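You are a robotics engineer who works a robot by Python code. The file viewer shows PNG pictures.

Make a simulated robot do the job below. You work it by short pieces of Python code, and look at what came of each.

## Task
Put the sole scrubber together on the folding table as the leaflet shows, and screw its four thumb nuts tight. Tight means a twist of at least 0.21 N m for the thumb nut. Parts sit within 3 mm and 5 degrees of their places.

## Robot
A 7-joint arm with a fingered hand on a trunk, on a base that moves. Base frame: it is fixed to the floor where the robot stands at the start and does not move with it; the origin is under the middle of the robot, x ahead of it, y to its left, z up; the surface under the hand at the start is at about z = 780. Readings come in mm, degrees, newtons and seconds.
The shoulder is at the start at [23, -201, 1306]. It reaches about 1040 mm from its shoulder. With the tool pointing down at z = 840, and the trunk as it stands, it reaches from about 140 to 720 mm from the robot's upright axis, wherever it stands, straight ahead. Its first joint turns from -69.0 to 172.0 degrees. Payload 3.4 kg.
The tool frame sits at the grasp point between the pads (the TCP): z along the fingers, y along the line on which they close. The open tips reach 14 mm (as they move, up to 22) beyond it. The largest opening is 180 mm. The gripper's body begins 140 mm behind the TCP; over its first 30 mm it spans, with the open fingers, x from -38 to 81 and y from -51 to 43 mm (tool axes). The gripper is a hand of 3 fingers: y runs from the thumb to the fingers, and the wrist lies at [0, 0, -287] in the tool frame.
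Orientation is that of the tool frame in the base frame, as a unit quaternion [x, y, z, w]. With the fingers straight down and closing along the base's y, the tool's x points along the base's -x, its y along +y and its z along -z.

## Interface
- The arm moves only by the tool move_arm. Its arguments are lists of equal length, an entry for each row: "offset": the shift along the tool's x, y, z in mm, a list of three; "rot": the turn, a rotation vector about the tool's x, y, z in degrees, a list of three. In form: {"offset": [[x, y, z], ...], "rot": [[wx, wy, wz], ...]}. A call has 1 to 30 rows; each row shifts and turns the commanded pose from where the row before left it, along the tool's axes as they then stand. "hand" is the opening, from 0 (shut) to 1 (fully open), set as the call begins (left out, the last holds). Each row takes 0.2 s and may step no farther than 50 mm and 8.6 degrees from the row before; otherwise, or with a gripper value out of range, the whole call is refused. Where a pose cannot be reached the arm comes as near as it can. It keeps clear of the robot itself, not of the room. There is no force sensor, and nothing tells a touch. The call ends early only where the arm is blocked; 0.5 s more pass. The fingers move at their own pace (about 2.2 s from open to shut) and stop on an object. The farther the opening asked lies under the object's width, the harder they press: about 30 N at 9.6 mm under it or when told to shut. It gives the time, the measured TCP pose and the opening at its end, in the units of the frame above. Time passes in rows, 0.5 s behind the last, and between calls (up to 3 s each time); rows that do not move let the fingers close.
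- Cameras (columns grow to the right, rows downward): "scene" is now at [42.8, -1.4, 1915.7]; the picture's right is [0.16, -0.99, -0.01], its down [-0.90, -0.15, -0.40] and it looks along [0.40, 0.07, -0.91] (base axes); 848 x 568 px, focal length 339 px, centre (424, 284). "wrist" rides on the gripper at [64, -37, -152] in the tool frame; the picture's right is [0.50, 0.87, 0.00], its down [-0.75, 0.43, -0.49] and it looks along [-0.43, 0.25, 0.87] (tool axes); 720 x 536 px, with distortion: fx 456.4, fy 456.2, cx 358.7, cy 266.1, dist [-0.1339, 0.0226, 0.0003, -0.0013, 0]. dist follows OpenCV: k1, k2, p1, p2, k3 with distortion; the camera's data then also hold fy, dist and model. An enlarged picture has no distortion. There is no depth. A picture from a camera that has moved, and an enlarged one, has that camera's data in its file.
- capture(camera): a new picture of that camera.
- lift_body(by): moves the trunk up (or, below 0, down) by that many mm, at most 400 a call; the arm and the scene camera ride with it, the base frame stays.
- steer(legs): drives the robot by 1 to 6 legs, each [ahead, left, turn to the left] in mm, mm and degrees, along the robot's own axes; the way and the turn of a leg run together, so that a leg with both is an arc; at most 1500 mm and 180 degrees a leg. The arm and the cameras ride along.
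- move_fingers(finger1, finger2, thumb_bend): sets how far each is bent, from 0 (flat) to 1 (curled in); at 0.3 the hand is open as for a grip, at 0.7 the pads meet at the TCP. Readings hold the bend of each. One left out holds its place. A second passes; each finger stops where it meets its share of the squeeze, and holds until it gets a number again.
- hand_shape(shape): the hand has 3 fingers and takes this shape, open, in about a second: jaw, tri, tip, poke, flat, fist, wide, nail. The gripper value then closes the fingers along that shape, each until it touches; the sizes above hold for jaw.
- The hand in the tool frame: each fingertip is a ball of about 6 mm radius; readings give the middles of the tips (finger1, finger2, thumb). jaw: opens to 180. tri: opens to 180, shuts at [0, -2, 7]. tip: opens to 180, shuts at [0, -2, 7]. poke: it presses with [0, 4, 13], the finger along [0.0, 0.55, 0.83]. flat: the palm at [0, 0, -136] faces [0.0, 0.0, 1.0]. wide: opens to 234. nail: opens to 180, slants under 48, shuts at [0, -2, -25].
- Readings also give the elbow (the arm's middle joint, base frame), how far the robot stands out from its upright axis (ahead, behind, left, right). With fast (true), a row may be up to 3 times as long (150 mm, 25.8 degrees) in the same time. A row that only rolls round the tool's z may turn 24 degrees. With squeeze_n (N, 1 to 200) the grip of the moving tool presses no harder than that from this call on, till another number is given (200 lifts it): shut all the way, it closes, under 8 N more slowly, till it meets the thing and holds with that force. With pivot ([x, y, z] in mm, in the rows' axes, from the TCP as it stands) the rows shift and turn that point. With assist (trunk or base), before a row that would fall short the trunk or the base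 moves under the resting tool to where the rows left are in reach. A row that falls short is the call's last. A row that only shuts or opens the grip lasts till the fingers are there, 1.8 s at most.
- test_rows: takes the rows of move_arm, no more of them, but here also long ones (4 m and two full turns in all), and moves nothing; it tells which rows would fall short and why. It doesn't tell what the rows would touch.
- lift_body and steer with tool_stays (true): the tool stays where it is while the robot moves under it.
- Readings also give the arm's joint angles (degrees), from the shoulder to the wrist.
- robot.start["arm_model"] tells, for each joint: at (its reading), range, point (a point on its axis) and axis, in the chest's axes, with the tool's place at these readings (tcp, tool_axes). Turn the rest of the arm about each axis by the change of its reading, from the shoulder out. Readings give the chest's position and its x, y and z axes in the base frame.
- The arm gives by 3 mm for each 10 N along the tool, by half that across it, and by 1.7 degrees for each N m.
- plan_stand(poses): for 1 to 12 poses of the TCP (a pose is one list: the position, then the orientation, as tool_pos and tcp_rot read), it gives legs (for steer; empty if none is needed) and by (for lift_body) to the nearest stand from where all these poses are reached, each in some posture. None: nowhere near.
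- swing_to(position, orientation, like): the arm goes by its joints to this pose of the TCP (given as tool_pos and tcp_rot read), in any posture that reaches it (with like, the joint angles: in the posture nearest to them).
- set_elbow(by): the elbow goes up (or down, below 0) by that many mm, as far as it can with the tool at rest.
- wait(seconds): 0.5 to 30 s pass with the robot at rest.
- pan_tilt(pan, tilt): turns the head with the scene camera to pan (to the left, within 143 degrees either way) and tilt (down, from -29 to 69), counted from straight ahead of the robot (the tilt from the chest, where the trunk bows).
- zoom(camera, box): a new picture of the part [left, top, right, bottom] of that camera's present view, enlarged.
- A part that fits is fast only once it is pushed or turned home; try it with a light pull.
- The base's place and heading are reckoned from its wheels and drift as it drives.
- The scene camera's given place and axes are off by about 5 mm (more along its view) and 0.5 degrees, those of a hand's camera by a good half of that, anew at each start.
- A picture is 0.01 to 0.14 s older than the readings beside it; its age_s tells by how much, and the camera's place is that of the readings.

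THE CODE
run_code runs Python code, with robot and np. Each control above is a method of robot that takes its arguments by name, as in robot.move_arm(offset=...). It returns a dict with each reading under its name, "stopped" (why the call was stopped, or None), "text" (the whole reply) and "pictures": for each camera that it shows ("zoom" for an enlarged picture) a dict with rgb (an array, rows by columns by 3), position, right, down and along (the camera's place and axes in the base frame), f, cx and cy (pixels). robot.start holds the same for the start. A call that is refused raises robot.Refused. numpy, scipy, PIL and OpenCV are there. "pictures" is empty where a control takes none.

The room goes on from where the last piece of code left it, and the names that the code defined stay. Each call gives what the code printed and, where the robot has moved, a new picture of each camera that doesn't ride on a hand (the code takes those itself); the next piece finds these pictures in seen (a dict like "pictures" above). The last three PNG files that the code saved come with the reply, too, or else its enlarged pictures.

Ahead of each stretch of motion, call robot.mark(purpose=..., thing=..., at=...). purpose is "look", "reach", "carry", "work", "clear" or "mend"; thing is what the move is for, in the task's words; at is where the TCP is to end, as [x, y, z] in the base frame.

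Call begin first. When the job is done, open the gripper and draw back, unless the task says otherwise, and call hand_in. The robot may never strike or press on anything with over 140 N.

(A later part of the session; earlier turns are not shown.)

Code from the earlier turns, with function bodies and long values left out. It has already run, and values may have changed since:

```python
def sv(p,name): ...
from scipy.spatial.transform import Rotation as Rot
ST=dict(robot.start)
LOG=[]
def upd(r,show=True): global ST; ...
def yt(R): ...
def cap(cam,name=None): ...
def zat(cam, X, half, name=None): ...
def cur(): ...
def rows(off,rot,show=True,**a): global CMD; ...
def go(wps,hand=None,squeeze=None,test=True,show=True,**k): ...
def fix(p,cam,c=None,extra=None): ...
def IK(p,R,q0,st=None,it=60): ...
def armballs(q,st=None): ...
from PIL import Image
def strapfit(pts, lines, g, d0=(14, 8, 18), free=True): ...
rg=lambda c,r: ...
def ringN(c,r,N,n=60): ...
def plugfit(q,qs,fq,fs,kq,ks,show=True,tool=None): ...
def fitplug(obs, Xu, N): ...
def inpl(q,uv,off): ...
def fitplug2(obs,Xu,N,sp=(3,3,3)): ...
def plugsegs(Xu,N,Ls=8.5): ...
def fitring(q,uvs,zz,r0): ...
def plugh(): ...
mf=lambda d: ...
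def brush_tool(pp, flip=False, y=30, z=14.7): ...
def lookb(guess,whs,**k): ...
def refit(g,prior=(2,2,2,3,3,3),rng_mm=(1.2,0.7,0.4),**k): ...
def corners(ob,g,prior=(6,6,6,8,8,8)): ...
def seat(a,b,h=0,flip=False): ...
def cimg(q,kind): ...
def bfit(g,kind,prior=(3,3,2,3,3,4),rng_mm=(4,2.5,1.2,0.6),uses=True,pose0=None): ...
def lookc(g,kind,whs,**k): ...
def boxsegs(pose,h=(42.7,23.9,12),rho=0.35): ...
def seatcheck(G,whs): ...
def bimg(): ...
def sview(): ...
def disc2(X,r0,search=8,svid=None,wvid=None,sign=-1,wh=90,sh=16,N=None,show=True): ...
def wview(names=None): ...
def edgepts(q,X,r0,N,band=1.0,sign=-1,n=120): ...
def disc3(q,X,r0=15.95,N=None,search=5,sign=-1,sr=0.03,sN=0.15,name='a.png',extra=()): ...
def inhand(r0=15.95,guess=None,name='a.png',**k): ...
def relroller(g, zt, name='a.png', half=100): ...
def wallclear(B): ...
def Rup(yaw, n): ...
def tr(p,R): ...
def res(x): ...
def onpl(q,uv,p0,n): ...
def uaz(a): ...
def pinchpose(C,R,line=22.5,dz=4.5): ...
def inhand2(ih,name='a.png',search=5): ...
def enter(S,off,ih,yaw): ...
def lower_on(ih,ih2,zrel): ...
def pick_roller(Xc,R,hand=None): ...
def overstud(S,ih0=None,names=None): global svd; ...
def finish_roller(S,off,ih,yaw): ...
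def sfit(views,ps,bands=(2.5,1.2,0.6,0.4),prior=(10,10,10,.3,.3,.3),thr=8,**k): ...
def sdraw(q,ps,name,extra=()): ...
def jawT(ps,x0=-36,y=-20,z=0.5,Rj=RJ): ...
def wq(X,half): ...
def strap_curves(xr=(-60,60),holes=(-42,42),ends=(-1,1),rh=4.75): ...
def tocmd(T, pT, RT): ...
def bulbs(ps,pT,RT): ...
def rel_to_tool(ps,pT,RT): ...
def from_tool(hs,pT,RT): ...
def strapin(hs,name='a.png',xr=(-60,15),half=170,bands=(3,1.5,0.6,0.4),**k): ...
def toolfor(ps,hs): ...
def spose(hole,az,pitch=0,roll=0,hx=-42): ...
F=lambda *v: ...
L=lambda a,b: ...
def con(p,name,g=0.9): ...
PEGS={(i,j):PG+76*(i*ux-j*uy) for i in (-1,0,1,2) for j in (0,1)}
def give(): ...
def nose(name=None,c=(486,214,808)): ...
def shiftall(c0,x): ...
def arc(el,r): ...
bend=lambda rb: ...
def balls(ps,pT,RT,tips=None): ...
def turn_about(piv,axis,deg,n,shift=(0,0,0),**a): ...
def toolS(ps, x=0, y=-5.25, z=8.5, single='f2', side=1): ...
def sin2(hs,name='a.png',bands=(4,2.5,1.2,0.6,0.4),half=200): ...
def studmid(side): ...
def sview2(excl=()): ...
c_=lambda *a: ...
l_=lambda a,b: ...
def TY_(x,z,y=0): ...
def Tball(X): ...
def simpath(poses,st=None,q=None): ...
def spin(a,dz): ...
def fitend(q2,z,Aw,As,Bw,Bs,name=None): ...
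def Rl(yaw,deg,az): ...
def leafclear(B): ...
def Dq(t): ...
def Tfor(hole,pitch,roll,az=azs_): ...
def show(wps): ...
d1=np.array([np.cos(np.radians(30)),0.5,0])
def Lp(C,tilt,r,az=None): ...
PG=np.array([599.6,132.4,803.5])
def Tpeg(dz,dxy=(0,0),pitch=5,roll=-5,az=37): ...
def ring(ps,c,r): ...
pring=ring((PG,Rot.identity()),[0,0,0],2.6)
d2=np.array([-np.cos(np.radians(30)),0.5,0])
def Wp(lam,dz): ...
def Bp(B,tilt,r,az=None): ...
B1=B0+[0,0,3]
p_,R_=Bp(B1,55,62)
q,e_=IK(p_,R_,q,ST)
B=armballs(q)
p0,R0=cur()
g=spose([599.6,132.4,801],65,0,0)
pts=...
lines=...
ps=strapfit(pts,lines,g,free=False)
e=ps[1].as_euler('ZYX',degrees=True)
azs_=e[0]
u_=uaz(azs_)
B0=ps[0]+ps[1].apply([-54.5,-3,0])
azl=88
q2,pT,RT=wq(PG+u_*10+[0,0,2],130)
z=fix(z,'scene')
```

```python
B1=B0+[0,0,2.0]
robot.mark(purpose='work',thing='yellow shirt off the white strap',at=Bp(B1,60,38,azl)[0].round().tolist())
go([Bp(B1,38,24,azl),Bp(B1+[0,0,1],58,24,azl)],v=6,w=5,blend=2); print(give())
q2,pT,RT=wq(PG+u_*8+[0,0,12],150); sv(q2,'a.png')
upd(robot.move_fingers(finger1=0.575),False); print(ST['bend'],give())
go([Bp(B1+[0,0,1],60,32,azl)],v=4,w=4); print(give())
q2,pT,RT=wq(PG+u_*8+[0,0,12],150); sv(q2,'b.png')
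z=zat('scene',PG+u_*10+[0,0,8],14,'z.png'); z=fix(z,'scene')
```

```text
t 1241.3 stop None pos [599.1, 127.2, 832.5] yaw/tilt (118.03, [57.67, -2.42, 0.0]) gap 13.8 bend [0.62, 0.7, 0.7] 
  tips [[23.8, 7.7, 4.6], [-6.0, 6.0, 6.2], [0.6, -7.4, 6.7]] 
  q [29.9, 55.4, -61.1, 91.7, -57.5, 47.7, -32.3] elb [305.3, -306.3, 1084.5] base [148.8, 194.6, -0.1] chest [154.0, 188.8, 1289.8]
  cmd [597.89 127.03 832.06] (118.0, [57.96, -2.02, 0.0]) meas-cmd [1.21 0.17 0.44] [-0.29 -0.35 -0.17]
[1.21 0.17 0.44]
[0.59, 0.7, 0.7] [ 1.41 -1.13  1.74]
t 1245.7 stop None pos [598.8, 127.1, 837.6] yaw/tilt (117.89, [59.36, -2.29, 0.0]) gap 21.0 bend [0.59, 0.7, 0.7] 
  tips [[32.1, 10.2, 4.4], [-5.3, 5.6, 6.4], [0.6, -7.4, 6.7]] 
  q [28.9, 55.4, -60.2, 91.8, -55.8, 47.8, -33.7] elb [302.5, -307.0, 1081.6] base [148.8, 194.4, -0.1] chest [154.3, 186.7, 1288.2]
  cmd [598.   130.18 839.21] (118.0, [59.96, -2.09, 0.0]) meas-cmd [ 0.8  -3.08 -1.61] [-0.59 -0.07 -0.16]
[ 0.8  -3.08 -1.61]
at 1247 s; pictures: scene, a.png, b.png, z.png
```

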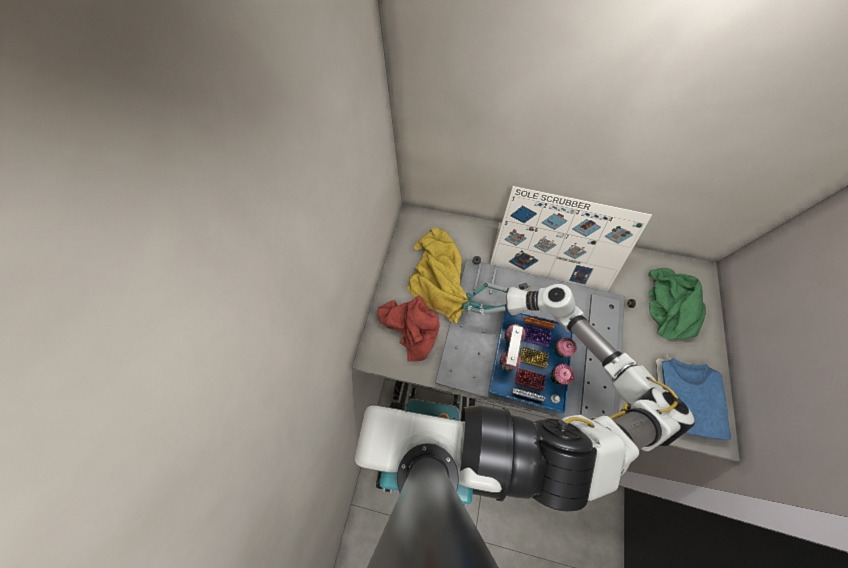

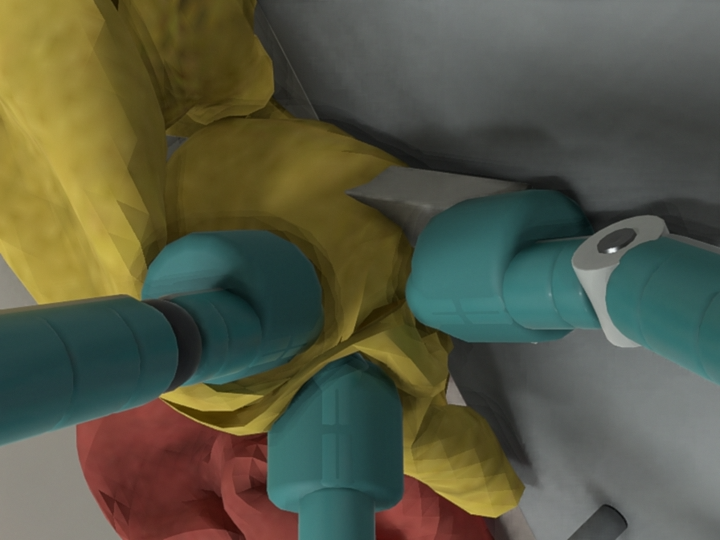

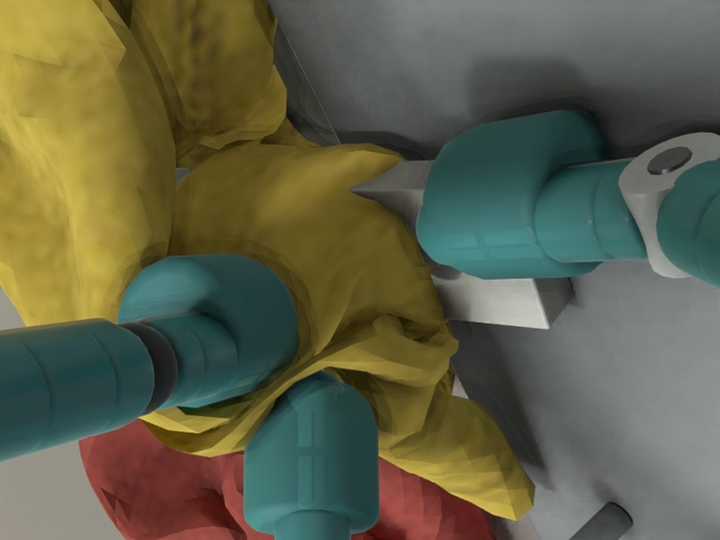

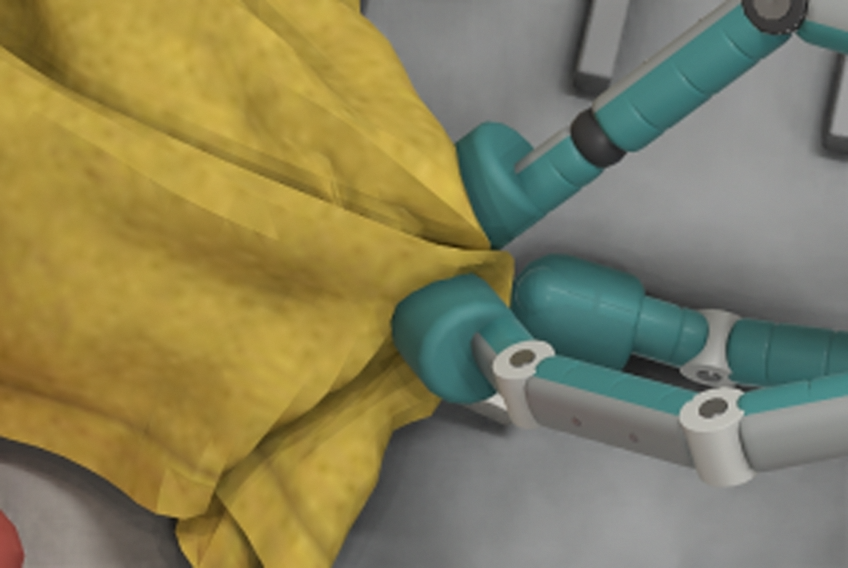

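```python
upd(robot.wait(seconds=0.5)); print(give(),CMD[0],yt(CMD[1]))
q2,pT,RT=wq(PG+u_*8+[0,0,8],110); q2['rgb']=np.clip(255*(q2['rgb']/255.)**0.8,0,255).astype(np.uint8); sv(q2,'q2.png')
z=zat('scene',PG+u_*10+[0,0,8],14,'z.png'); z=fix(z,'scene')
balls(ps,pT,RT)
```

```text
t 1250.7 stop None pos [600.5, 125.5, 836.5] yaw/tilt (117.82, [59.58, -2.45, 0.0]) gap 19.8 bend [0.59, 0.7, 0.7] 
  tips [[32.1, 8.9, 6.7], [-5.3, 5.6, 6.4], [0.6, -7.4, 6.7]] 
  q [28.5, 55.3, -59.9, 91.5, -55.4, 47.9, -34.3] elb [299.8, -306.2, 1083.9] base [148.8, 194.2, -0.1] chest [155.9, 185.6, 1288.8]
[ 2.5  -4.68 -2.71] [598.   130.18 839.21] (118.0, [59.96, -2.09, 0.0])
f1 strap frame [-50.  -11.3   7.7] z 809.2
f2 strap frame [-37.2   9.9  35.9] z 838.7
th strap frame [-31.6  -3.1  36.9] z 839.8
at 1252 s; pictures: scene, q2.png, z.png
```

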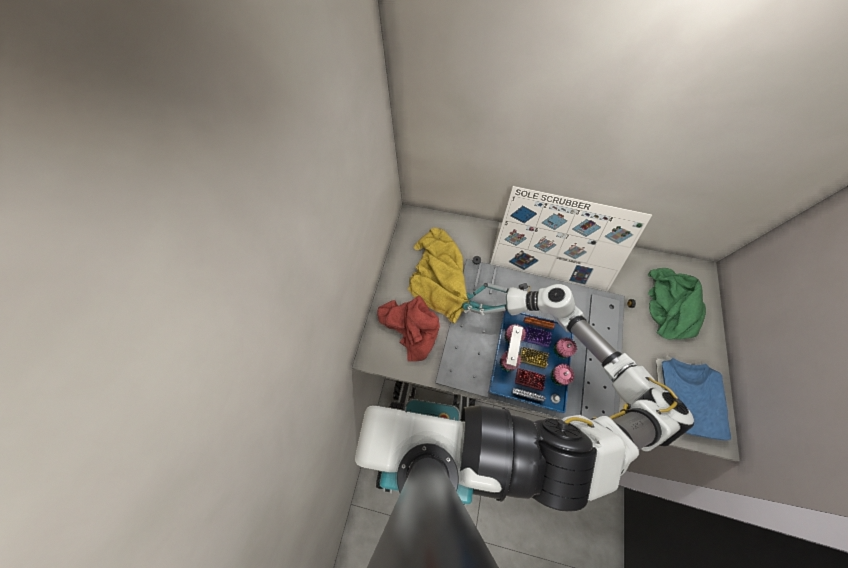

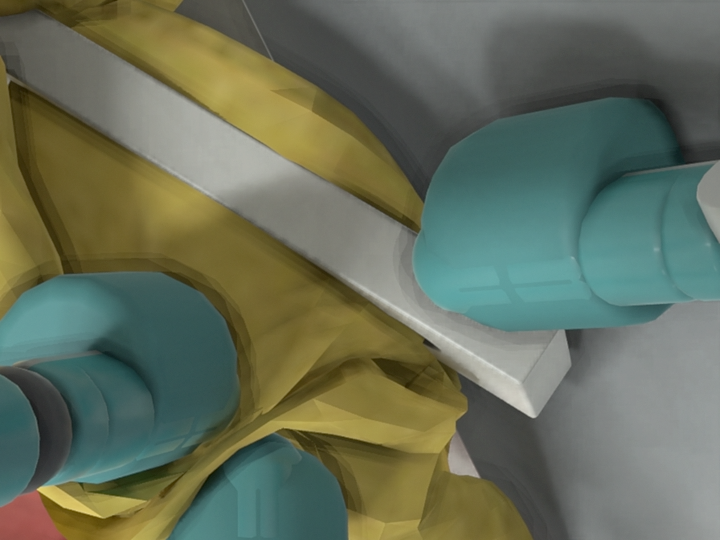

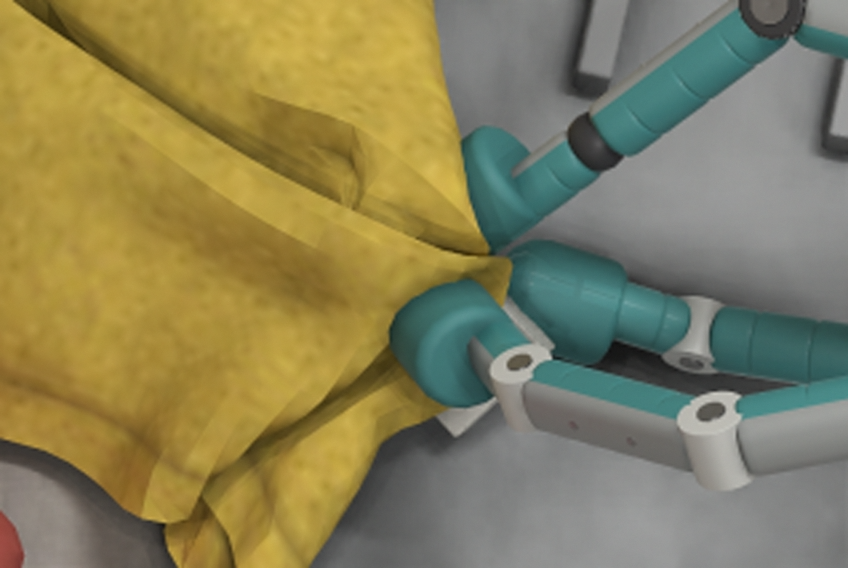

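```python
g=spose([599.6,132.4,806],45,-10,-25)
pts=[(q2,c_(-60,-14,0),(524,383),1),(q2,c_(-60,-14,-8),(562,330),2),(q2,c_(-60,14,0),(535,418),1),(q2,c_(-60,14,-8),(571,366),1),(z,c_(-60,14,0),(456,436),3)]
lines=[(q2,l_((-60,-14,0),(0,-14,0)),(8,76),1),(q2,l_((-60,-14,0),(0,-14,0)),(420,330),1),(q2,l_((-60,-14,-8),(0,-14,-8)),(50,12),1),(q2,l_((-60,-14,-8),(0,-14,-8)),(415,237),1),
       (z,l_((-60,-14,0),(-60,14,0)),(495,403),3),(z,l_((-60,14,0),(0,14,0)),(438,416),3),(z,l_((-60,-14,-8),(0,-14,-8)),(510,297),4)]
ps=strapfit(pts,lines,g,free=False)
e=ps[1].as_euler('ZYX',degrees=True); print(ps[0],e,ps[0]+ps[1].apply([-42,0,0]),'peg',ps[1].inv().apply(PG-ps[0])); balls(ps,pT,RT)
for c in [(-60,-14,-8),(-60,14,-8),(60,-14,-8),(60,14,-8)]: print(c,(ps[0]+ps[1].apply(c)).round(1))
q3,_,_=wq(ps[0]+ps[1].apply([-10,0,0]),230); q3['rgb']=np.clip(255*(q3['rgb']/255.)**0.9,0,255).astype(np.uint8); sv(q3,'q3.png'); sdraw(q3,ps,'a.png',extra=[pring])
q4,_,_=wq(ps[0]+ps[1].apply([-42,0,0]),45); q4['rgb']=np.clip(255*(q4['rgb']/255.)**0.7,0,255).astype(np.uint8); sv(q4,'b.png')
```

```text
res [-0.6  2.5  0.7 -2.4  1.  -0.2 -0.7  0.2 -2.1 -1.  -3.4 -6.3  8.5  0.5  0.1 -0.1 -2.5  0.   0.   0. ] d [14.  8. 18.]
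[625.21 161.47 819.79] [ 42.49 -11.08 -23.77] [594.82 133.63 811.72] peg [-40.94  -0.33  -9.52]
f1 strap frame [-42.1 -15.1  -9.5] z 809.2
f2 strap frame [-35.8  -5.5  26.3] z 838.7
th strap frame [-25.1 -13.7  21.6] z 839.8
(-60, -14, -8) [592.9 110.1 806.6]
(-60, 14, -8) [577.2 130.5 795.5]
(60, -14, -8) [679.7 189.6 829.7]
(60, 14, -8) [664.  210.  818.6]
at 1254 s; pictures: q3.png, a.png, b.png
```

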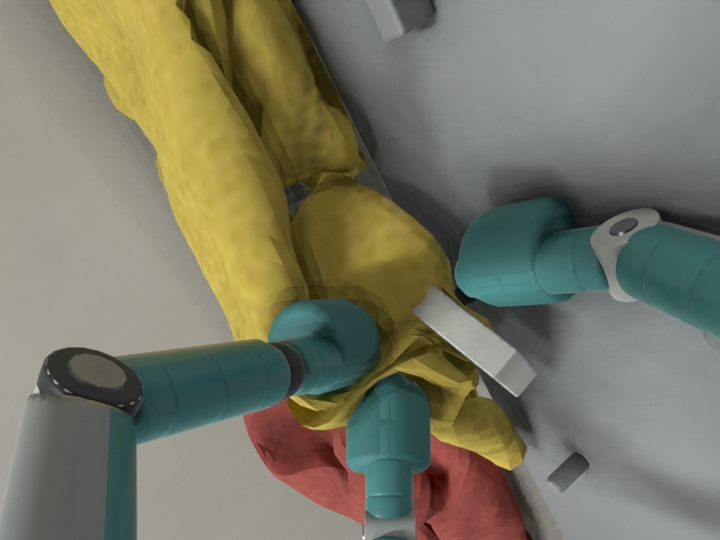

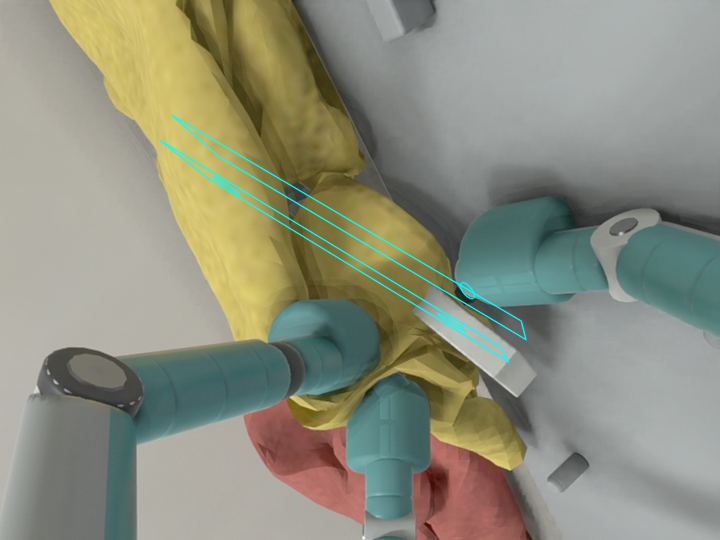

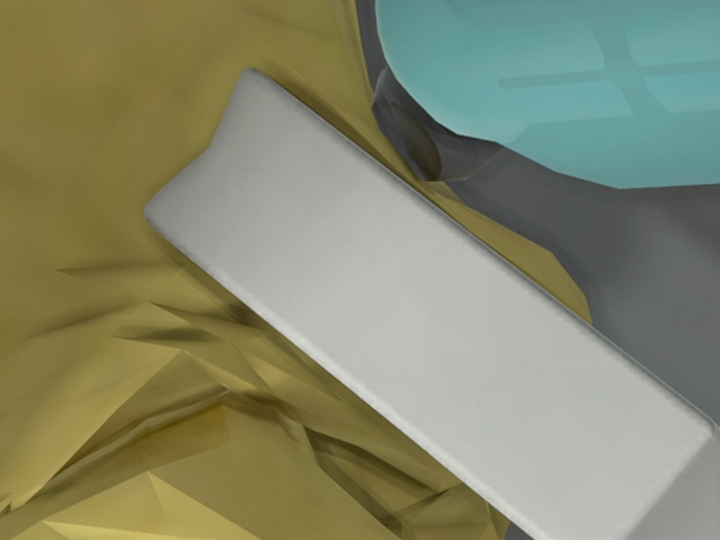

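```python
robot.mark(purpose='mend',thing='white strap in the yellow shirt',at=[612,150,890])
p0,R0=cur()
go([(p0+[0,6,22],R0),(p0+[12,22,55],Rl(118,66,268))],v=12,w=5,blend=8)
upd(robot.move_fingers(finger1=0.47),False)
Pc=CMD[0]+[0,5,-28]
q2,pT,RT=wq(Pc,130); q2['rgb']=np.clip(255*(q2['rgb']/255.)**0.8,0,255).astype(np.uint8); sv(q2,'q2.png')
z=zat('scene',Pc,18,'z.png'); z=fix(z,'scene')
```

```text
t 1255.9 stop None pos [610.7, 151.9, 892.4] yaw/tilt (118.0, [66.02, -2.08, 0.0]) gap 25.1 bend [0.57, 0.7, 0.7] 
  tips [[31.9, 17.9, 6.2], [-6.2, 5.9, 6.0], [-0.2, -6.0, 7.0]] 
  q [29.1, 54.1, -57.3, 93.6, -51.2, 49.3, -33.7] elb [307.3, -299.9, 1081.6] base [148.8, 194.5, -0.1] chest [154.3, 187.2, 1288.9]
  cmd [610.   152.18 894.21] (118.0, [65.96, -2.3, 0.0]) meas-cmd [ 0.7  -0.28 -1.81] [0.06 0.18 0.12]
at 1257 s; pictures: scene, q2.png, z.png
```

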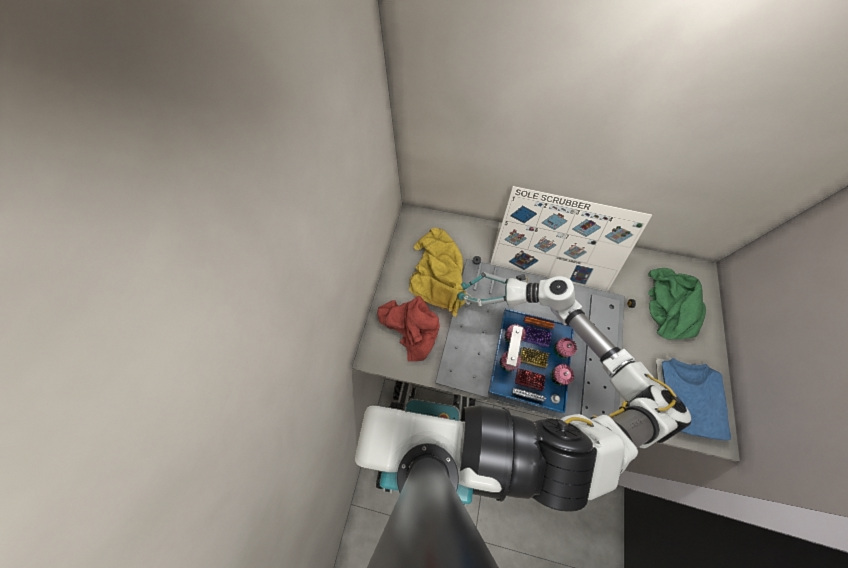

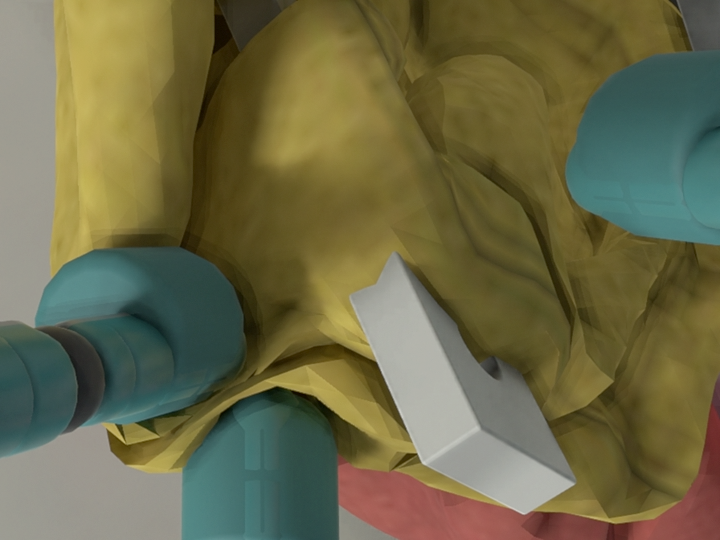

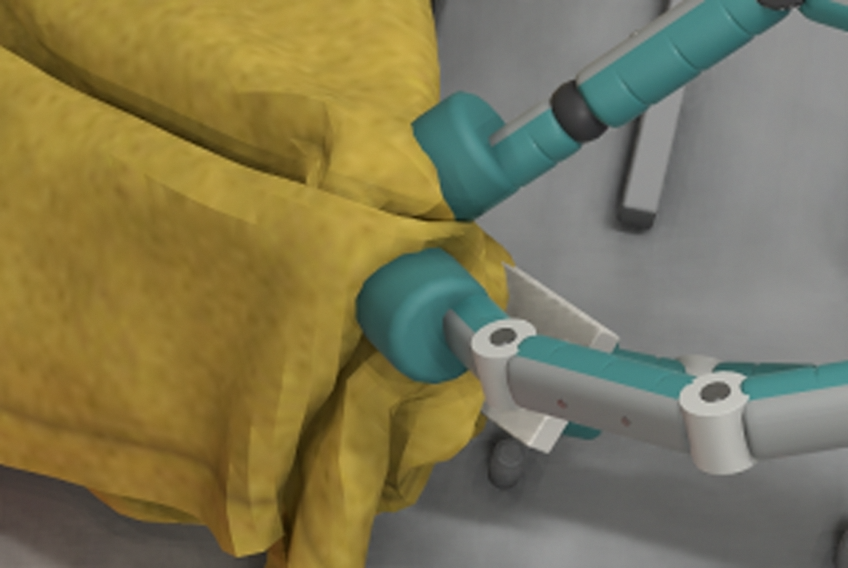

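```python
import inspect
s=cap('scene','s.png'); w=cap('wrist','w.png')
z=zat('scene',[620,160,850],70,'z.png')
print(ST)
```

```text
{'stopped': None, 'time': 1256.8, 'tool_pos': [610.7, 152.0, 892.4], 'tcp_rot': [0.719, -0.431, -0.266, -0.476], 'finger_gap': 46.7, 'shape': 'fingers', 'bend': [0.47, 0.7, 0.7], 'fingertips': [[50.4, 29.2, 7.3], [-5.8, 6.1, 6.3], [-0.2, -6.0, 7.0]], 'joint angles': [29.1, 54.1, -57.3, 93.6, -51.2, 49.3, -33.8], 'elbow': [307.3, -299.9, 1081.6], 'trunk travel left (down, up)': [-395.0, 147.0], 'robot x, y, heading': [148.8, 194.5, -0.1], 'stands out': [544.0, 285.0, 269.0, 585.0], 'chest position': [154.3, 187.2, 1288.9], 'chest axes': [[0.9998, 0.0054, -0.0186], [-0.0053, 1.0, 0.0049], [0.0186, -0.0048, 0.9998]], 'head pan, tilt': [9.5, 66.2]}
at 1257 s; pictures: s.png, w.png, z.png
```

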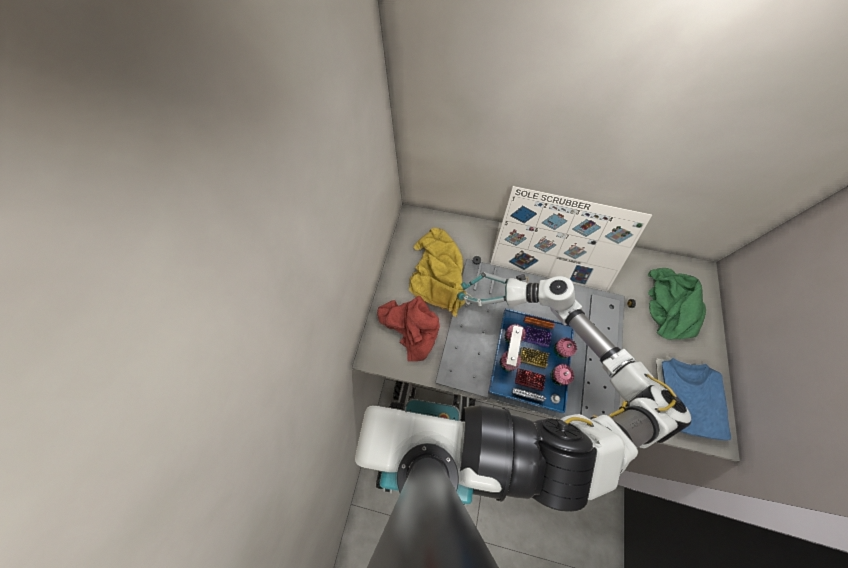

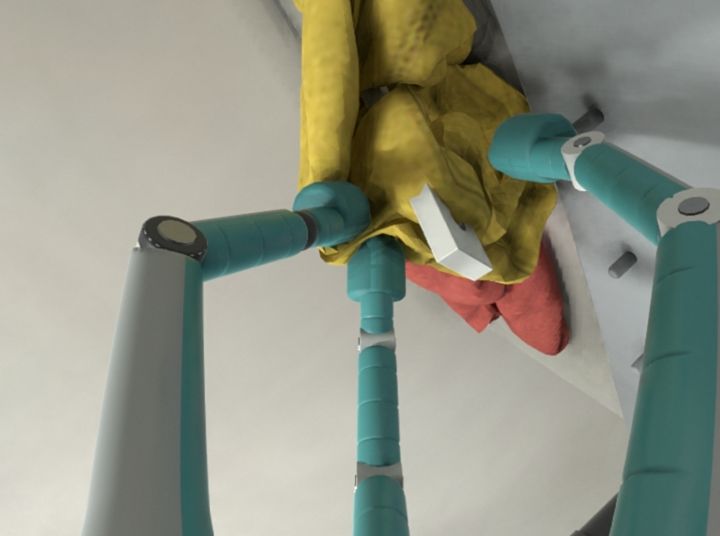

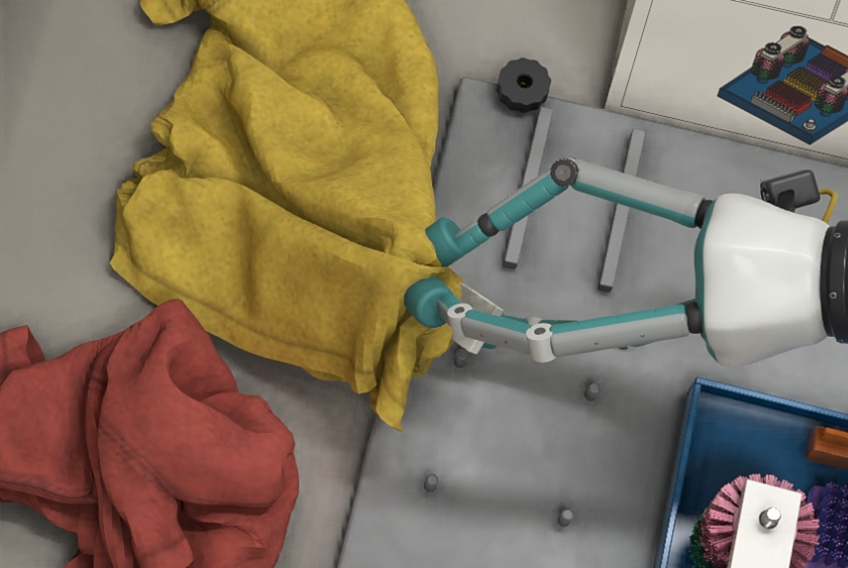

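```python
z=robot.zoom(camera='wrist',box=[330,130,570,310])['pictures']['zoom']; con(z,'z1.png',0.8)
z2=robot.zoom(camera='wrist',box=[270,0,630,270])['pictures']['zoom']; con(z2,'z2.png',0.8)
z3=zat('scene',[600,150,860],30,'z3.png')
```

```text
at 1257 s; pictures: z1.png, z2.png, z3.png
```

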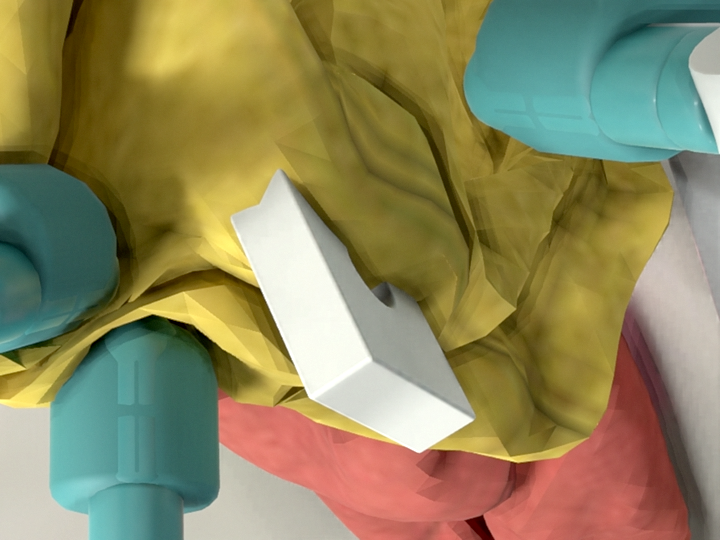

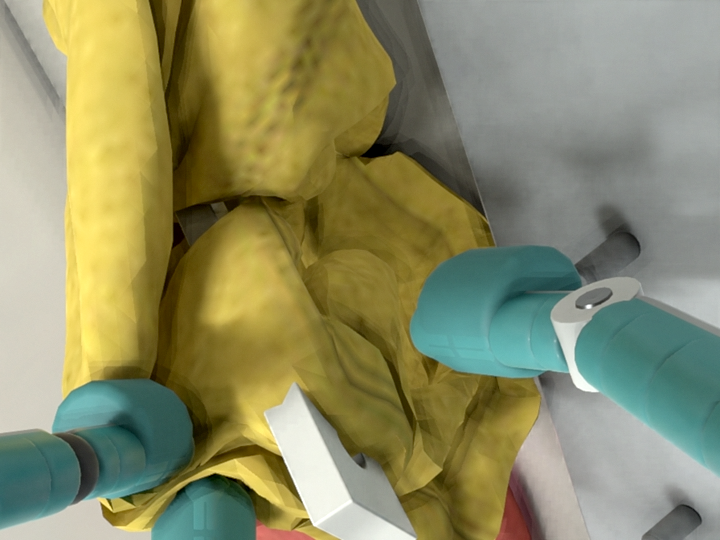

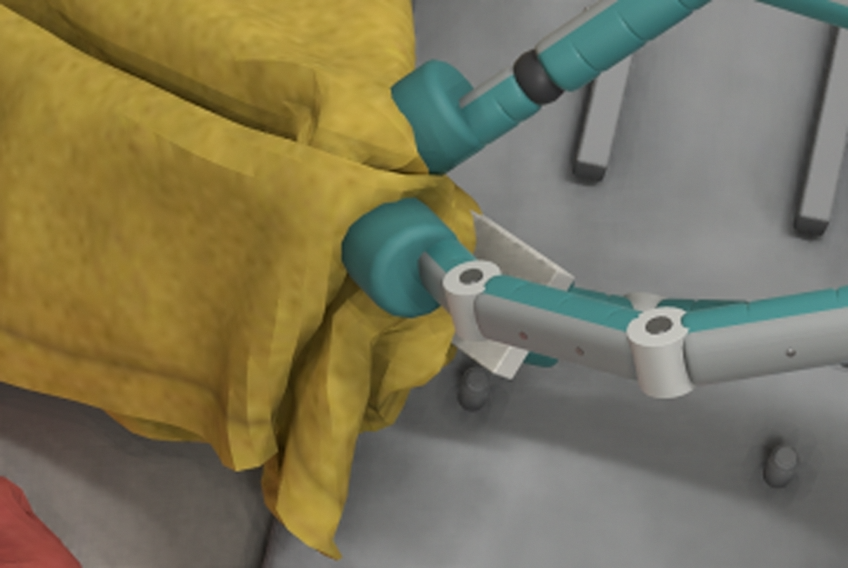

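```python
z=robot.zoom(camera='wrist',box=[335,70,435,145])['pictures']['zoom']; 
f=z['rgb'].astype(float); Image.fromarray((np.clip(f/150,0,1)**0.6*255).astype(np.uint8)).save('z1.png')
print(len(LOG))
for i,s_ in enumerate(LOG):
    if 'cmd' in s_:
        d=np.array(s_['tool_pos'])-s_['cmd'][0]
    else: d=np.zeros(3)
    if s_['time']>500 and s_['time']<1000:
        print(i,s_['time'],np.round(s_['tool_pos']).astype(int),np.round(yt(Rot.from_quat(s_['tcp_rot']))).astype(int),s_['bend'],d.round(0).astype(int))
```

```text
536
Traceback (most recent call last):
  File "code576", line 9, in <module>
    print(i,s_['time'],np.round(s_['tool_pos']).astype(int),np.round(yt(Rot.from_quat(s_['tcp_rot']))).astype(int),s_['bend'],d.round(0).astype(int))
                                                            ~~~~~~~~^^^^^^^^^^^^^^^^^^^^^^^^^^^^^^^^^^
ValueError: setting an array element with a sequence. The requested array has an inhomogeneous shape after 1 dimensions. The detected shape was (2,) + inhomogeneous part.
at 1257 s; pictures: z1.png
```

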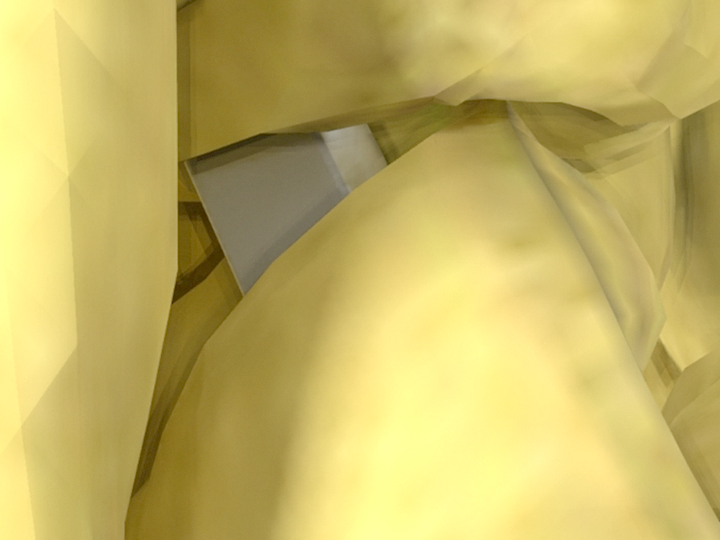

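```python
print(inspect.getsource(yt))
for i,s_ in enumerate(LOG):
    if 'cmd' in s_:
        d=np.array(s_['tool_pos'])-s_['cmd'][0]
    else: d=np.zeros(3)
    if s_['time']>560 and s_['time']<1010:
        zz=Rot.from_quat(s_['tcp_rot']).apply([0,0,-1.]); 
        print(i,int(s_['time']),*np.round(s_['tool_pos']).astype(int),'tilt',int(np.degrees(np.arccos(zz[2]))),'az',int(np.degrees(np.arctan2(zz[1],zz[0]))),s_['bend'],*d.round(0).astype(int))
```

```text
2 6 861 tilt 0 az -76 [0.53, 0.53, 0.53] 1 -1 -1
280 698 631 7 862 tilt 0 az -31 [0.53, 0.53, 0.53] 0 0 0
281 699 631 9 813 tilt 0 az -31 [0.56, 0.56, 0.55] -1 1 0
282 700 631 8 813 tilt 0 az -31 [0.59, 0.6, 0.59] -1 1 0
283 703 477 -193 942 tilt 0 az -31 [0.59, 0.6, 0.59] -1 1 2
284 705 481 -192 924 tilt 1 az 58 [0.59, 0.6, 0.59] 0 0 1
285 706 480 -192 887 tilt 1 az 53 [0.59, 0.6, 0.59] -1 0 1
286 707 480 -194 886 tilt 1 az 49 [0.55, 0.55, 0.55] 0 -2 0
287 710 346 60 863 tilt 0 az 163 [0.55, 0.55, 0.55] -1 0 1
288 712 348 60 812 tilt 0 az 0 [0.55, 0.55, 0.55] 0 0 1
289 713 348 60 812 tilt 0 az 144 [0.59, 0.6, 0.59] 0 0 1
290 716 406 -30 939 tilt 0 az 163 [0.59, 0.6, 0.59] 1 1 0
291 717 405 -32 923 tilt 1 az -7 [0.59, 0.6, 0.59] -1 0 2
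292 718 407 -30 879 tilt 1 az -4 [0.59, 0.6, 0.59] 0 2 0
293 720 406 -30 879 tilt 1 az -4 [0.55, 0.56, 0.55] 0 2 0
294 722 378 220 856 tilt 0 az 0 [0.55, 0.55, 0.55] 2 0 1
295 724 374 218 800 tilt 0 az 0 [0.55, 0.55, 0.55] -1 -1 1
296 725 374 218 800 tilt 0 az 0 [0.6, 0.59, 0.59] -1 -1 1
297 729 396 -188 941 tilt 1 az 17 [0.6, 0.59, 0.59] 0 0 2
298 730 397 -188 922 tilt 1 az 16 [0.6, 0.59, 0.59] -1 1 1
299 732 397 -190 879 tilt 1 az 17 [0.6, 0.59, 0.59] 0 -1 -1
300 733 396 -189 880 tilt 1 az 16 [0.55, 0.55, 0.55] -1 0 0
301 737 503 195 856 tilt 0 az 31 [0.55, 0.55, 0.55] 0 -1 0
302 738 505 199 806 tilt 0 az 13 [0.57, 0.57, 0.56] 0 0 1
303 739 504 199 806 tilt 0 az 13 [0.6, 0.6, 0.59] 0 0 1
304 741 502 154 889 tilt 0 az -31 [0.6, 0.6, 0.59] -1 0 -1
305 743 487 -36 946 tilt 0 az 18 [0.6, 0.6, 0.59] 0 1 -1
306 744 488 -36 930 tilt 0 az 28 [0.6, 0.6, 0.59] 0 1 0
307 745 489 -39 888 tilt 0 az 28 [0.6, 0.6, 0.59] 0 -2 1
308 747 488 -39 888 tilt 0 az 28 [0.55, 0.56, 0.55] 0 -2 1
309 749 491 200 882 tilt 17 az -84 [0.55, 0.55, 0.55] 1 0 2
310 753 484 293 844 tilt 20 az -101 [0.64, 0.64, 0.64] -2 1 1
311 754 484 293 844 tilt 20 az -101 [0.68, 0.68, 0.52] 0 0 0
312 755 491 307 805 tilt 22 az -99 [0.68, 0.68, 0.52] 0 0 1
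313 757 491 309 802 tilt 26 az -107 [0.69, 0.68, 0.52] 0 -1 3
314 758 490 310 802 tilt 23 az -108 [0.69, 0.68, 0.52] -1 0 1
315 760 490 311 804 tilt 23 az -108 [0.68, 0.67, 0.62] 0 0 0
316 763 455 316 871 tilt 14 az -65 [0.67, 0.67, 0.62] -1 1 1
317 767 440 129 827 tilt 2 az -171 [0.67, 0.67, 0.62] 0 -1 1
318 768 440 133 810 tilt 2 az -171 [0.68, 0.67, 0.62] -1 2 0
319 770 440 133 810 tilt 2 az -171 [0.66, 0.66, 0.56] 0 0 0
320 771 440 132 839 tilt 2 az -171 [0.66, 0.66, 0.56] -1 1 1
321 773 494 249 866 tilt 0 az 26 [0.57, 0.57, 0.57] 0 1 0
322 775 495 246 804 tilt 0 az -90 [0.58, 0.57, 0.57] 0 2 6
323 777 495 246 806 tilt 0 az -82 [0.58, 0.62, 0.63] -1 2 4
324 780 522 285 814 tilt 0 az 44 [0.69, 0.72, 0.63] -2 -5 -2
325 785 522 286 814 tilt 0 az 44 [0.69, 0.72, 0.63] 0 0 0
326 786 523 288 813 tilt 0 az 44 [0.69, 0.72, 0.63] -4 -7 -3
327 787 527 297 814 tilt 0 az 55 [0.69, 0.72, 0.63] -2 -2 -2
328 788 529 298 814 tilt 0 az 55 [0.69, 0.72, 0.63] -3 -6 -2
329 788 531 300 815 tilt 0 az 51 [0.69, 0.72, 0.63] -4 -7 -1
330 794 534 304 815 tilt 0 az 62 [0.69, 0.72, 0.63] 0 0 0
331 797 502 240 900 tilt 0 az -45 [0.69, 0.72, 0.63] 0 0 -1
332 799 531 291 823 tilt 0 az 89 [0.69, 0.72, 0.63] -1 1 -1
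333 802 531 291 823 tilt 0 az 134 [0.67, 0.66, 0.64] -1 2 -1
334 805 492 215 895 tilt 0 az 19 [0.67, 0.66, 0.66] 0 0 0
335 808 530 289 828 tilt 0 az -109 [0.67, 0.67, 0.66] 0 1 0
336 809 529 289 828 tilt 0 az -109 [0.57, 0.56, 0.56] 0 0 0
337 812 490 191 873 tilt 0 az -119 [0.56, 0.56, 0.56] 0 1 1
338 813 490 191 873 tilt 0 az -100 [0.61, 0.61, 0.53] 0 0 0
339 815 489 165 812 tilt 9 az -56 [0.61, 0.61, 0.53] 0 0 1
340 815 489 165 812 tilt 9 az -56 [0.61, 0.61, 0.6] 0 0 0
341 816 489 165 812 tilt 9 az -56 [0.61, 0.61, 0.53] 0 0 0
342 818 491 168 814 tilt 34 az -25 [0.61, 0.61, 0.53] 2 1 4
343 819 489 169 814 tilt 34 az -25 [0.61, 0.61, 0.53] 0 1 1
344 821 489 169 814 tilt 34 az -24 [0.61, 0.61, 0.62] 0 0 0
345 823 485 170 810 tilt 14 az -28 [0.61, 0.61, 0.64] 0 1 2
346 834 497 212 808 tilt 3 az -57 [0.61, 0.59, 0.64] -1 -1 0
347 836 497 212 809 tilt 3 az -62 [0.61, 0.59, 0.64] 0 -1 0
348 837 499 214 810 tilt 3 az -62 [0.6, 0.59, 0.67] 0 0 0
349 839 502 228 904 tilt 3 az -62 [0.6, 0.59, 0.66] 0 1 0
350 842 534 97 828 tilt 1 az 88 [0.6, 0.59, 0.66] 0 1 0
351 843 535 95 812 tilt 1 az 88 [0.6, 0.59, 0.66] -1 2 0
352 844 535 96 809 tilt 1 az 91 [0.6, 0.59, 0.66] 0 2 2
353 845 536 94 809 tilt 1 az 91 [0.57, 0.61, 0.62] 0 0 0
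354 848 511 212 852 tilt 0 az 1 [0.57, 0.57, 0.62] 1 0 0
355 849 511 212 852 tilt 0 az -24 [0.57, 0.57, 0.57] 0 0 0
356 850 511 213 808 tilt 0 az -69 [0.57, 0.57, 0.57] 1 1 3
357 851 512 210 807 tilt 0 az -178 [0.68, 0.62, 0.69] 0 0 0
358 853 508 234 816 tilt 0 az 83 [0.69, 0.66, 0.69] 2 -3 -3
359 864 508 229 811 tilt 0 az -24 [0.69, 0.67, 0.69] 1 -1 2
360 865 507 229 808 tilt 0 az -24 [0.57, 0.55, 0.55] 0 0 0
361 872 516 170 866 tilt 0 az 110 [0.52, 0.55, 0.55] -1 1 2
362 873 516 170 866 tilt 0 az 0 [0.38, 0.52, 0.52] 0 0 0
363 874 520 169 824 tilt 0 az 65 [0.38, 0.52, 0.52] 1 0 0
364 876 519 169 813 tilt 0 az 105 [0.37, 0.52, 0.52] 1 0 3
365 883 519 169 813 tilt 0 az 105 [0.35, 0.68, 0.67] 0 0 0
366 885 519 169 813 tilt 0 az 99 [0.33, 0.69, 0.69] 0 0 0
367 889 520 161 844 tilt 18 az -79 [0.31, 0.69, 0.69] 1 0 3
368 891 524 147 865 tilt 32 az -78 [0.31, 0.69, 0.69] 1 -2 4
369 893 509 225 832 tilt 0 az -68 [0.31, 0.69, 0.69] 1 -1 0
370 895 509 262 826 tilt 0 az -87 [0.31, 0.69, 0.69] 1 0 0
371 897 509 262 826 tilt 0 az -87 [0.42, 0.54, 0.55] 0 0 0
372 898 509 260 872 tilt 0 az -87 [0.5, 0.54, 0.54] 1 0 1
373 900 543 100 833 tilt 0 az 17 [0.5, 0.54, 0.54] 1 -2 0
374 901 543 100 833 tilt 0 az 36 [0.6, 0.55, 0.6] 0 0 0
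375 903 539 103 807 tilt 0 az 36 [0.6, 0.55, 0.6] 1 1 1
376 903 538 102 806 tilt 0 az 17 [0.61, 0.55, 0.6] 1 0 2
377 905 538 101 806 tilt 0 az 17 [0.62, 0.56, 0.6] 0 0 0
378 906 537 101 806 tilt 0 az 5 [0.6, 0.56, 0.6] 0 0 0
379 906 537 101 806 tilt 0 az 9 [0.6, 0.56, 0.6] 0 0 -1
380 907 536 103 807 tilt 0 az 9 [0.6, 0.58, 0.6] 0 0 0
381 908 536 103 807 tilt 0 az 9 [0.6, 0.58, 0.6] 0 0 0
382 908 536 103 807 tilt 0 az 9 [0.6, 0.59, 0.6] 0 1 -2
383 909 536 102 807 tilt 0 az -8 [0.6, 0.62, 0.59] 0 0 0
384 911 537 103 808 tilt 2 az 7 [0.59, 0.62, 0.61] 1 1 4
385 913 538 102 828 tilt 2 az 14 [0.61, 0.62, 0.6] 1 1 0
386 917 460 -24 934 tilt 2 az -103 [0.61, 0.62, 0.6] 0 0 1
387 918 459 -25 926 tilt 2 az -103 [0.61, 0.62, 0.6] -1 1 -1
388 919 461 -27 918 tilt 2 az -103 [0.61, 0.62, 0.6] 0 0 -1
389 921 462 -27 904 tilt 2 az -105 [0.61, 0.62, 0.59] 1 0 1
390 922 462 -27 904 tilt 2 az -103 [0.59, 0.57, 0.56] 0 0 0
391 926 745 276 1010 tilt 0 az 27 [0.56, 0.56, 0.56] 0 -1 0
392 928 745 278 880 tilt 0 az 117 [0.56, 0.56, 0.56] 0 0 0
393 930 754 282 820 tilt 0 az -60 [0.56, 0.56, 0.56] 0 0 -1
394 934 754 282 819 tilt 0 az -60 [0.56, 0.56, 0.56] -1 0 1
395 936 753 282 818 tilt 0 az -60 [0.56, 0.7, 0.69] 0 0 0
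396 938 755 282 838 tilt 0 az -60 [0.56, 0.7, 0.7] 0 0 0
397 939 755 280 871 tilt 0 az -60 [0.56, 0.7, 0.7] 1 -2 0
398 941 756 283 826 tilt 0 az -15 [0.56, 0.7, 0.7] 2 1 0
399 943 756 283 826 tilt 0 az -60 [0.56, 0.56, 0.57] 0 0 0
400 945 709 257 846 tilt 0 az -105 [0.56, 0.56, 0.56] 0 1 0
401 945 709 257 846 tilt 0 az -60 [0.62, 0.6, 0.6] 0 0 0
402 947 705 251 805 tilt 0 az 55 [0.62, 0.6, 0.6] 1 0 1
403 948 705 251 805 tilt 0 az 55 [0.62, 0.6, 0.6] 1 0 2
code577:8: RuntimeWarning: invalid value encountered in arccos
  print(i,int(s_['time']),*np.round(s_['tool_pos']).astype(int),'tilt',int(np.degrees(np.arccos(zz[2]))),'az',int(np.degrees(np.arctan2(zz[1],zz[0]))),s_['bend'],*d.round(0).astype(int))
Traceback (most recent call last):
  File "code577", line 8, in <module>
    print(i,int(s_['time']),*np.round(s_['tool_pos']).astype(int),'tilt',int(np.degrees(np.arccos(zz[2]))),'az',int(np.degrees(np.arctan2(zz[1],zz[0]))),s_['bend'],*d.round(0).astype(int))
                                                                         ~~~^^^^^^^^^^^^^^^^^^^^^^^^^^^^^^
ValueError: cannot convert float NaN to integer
at 1257 s; pictures: none, as the robot has not moved
```

```python
print(PEGS, d1,d2)
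dth=np.array([0,-1.,0])
def lever(B,tilt,r,a,fin='f2',roll=0):
    # presser ball at B, pinch toward a+180; wrist leans toward a
    psi=a-{'f2':30,'f1':150,'th':270}[fin]; d={'f2':d2,'f1':d1,'th':dth}[fin]
    R_=Rl(psi,tilt,a); R_=Rot.from_rotvec(R_.apply(d)*np.radians(roll))*R_
    return (np.array(B,float)-R_.apply(d*r+[0,0,7]),R_)
for B,a in [((558,110,808),85),((650,250,800),55),((660,240,800),30),((570,120,808),57)]:
    print(B,a)
    simpath([((600,150,900),Rl(100,30,268)),lever(np.array(B)+[0,0,60],0,62,a)]+[lever(B,t,62,a) for t in (5,25,45,55)])
```

```text
{(-1, 0): array([371.28, 155.21, 802.  ]), (-1, 1): array([364.03,  79.56, 802.  ]), (0, 0): array([446.93, 147.97, 802.  ]), (0, 1): array([439.69,  72.31, 802.  ]), (1, 0): array([522.58, 140.73, 802.  ]), (1, 1): array([515.34,  65.07, 802.  ]), (2, 0): array([598.24, 133.48, 802.  ]), (2, 1): array([591.  ,  57.83, 802.  ])} [0.87 0.5  0.  ] [-0.87  0.5   0.  ]
(558, 110, 808) 85
[600 150 900] (100.0, [29.98, -1.05, 0.0]) [ 61.  53. -75. 106. -90.  62.  36.] 0.0 {'right': (357, 'elbow'), 'left': (344, 'hand'), 'far': (268, 'wrist'), 'table': (201, 'cam')}
[553.  48. 875.] (55.0, [0.0, 0.0, 0.0]) [  68.   51.  -82.  114. -107.   87.   98.] 0.1 {'right': (368, 'elbow'), 'left': (360, 'wrist'), 'far': (303, 'wrist'), 'table': (212, 'hand')}
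[553.  49. 820.] (55.0, [-4.98, 0.44, 0.0]) [  65.   46.  -86.  110. -113.   87.  100.] 0.2 {'right': (394, 'elbow'), 'left': (334, 'wrist'), 'far': (301, 'wrist'), 'table': (157, 'hand')}
[553.  57. 841.] (55.0, [-24.9, 2.18, 0.0]) [  70.   30.  -91.  102. -115.  107.  108.] 0.0 {'right': (489, 'elbow'), 'left': (230, 'wrist'), 'far': (295, 'wrist'), 'table': (162, 'hand')}
[555.  71. 857.] (55.0, [-44.83, 3.92, 0.0]) [  78.   12. -107.   87. -108.  115.  114.] 0.3 {'right': (604, 'elbow'), 'left': (134, 'wrist'), 'far': (292, 'wrist'), 'table': (145, 'hand')}
[555.  80. 863.] (55.0, [-54.79, 4.79, 0.0]) [  82.    2. -118.   78.  -99.  115.  114.] 0.3 {'right': (650, 'upper'), 'left': (92, 'wrist'), 'far': (290, 'wrist'), 'table': (129, 'hand')}
(650, 250, 800) 55
[600 150 900] (100.0, [29.98, -1.05, 0.0]) [ 61.  53. -75. 106. -90.  62.  36.] 0.0 {'right': (357, 'elbow'), 'left': (344, 'hand'), 'far': (268, 'wrist'), 'table': (201, 'cam')}
[614. 199. 867.] (25.0, [0.0, 0.0, 0.0]) [  69.   26.  -80.   94. -110.   91.  132.] 0.0 {'right': (516, 'elbow'), 'left': (205, 'wrist'), 'far': (248, 'wrist'), 'table': (204, 'hand')}
[615. 200. 812.] (25.0, [-4.1, 2.87, 0.0]) [  66.   21.  -84.   86. -112.   91.  130.] 0.2 {'right': (544, 'elbow'), 'left': (183, 'wrist'), 'far': (236, 'wrist'), 'table': (149, 'hand')}
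[619. 206. 833.] (25.0, [-20.48, 14.34, 0.0]) [  70.    6.  -87.   63. -107.  106.  123.] 0.0 {'right': (642, 'upper'), 'left': (94, 'wrist'), 'far': (184, 'wrist'), 'table': (154, 'hand')}
[628. 218. 849.] (25.0, [-36.86, 25.81, 0.0]) [  73.  -18. -102.   20. -102.  115.  104.] 3.9 {'right': (689, 'upper'), 'left': (12, 'wrist'), 'far': (145, 'wrist'), 'table': (137, 'hand')}
[633. 226. 855.] (25.0, [-45.05, 31.55, 0.0]) [  67.  -22.  -34.   10. -164.  115.   95.] 80.9 {'right': (696, 'upper'), 'left': (29, 'wrist'), 'far': (125, 'wrist'), 'table': (131, 'hand')}
(660, 240, 800) 30
[600 150 900] (100.0, [29.98, -1.05, 0.0]) [ 61.  53. -75. 106. -90.  62.  36.] 0.0 {'right': (357, 'elbow'), 'left': (344, 'hand'), 'far': (268, 'wrist'), 'table': (201, 'cam')}
[606. 209. 867.] (-0.0, [0.0, 0.0, 0.0]) [  66.   24.  -77.   95. -112.   94.  158.] 0.1 {'right': (524, 'elbow'), 'left': (196, 'wrist'), 'far': (257, 'wrist'), 'table': (204, 'hand')}
[607. 209. 812.] (0.0, [-2.5, 4.33, 0.0]) [  63.   21.  -79.   86. -113.   92.  154.] 0.2 {'right': (545, 'elbow'), 'left': (182, 'wrist'), 'far': (237, 'wrist'), 'table': (149, 'hand')}
[614. 213. 833.] (-0.0, [-12.5, 21.65, 0.0]) [  67.    8.  -80.   60. -104.  106.  142.] 0.0 {'right': (635, 'elbow'), 'left': (124, 'wrist'), 'far': (158, 'wrist'), 'table': (154, 'hand')}
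[626. 221. 849.] (-0.0, [-22.5, 38.97, 0.0]) [  72.  -22.  -83.    2. -111.  115.  110.] 29.2 {'right': (697, 'upper'), 'left': (47, 'wrist'), 'far': (114, 'wrist'), 'table': (144, 'hand')}
[634. 225. 855.] (-0.0, [-27.5, 47.63, 0.0]) [  69.  -21.   -4.   10. -164.  115.  115.] 175.1 {'right': (694, 'upper'), 'left': (69, 'wrist'), 'far': (95, 'wrist'), 'table': (184, 'hand')}
(570, 120, 808) 57
[600 150 900] (100.0, [29.98, -1.05, 0.0]) [ 61.  53. -75. 106. -90.  62.  36.] 0.0 {'right': (357, 'elbow'), 'left': (344, 'hand'), 'far': (268, 'wrist'), 'table': (201, 'cam')}
[536.  68. 875.] (27.0, [0.0, 0.0, 0.0]) [  65.   49.  -79.  116. -109.   90.  130.] 0.0 {'right': (379, 'elbow'), 'left': (342, 'wrist'), 'far': (319, 'wrist'), 'table': (212, 'hand')}
[537.  69. 820.] (27.0, [-4.19, 2.72, 0.0]) [  63.   44.  -83.  110. -113.   90.  129.] 0.2 {'right': (405, 'elbow'), 'left': (319, 'wrist'), 'far': (306, 'wrist'), 'table': (157, 'hand')}
[541.  75. 841.] (27.0, [-20.97, 13.62, 0.0]) [  68.   28.  -87.   94. -107.  108.  130.] 0.0 {'right': (498, 'elbow'), 'left': (228, 'wrist'), 'far': (255, 'wrist'), 'table': (162, 'hand')}
[549.  87. 857.] (27.0, [-37.74, 24.51, 0.0]) [  75.   12. -103.   72.  -95.  115.  127.] 0.3 {'right': (604, 'elbow'), 'left': (144, 'wrist'), 'far': (209, 'wrist'), 'table': (145, 'hand')}
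[554.  95. 863.] (27.0, [-46.13, 29.96, 0.0]) [  80.    2. -118.   59.  -83.  115.  121.] 0.3 {'right': (650, 'upper'), 'left': (108, 'wrist'), 'far': (191, 'wrist'), 'table': (129, 'hand')}
at 1257 s; pictures: none, as the robot has not moved
```

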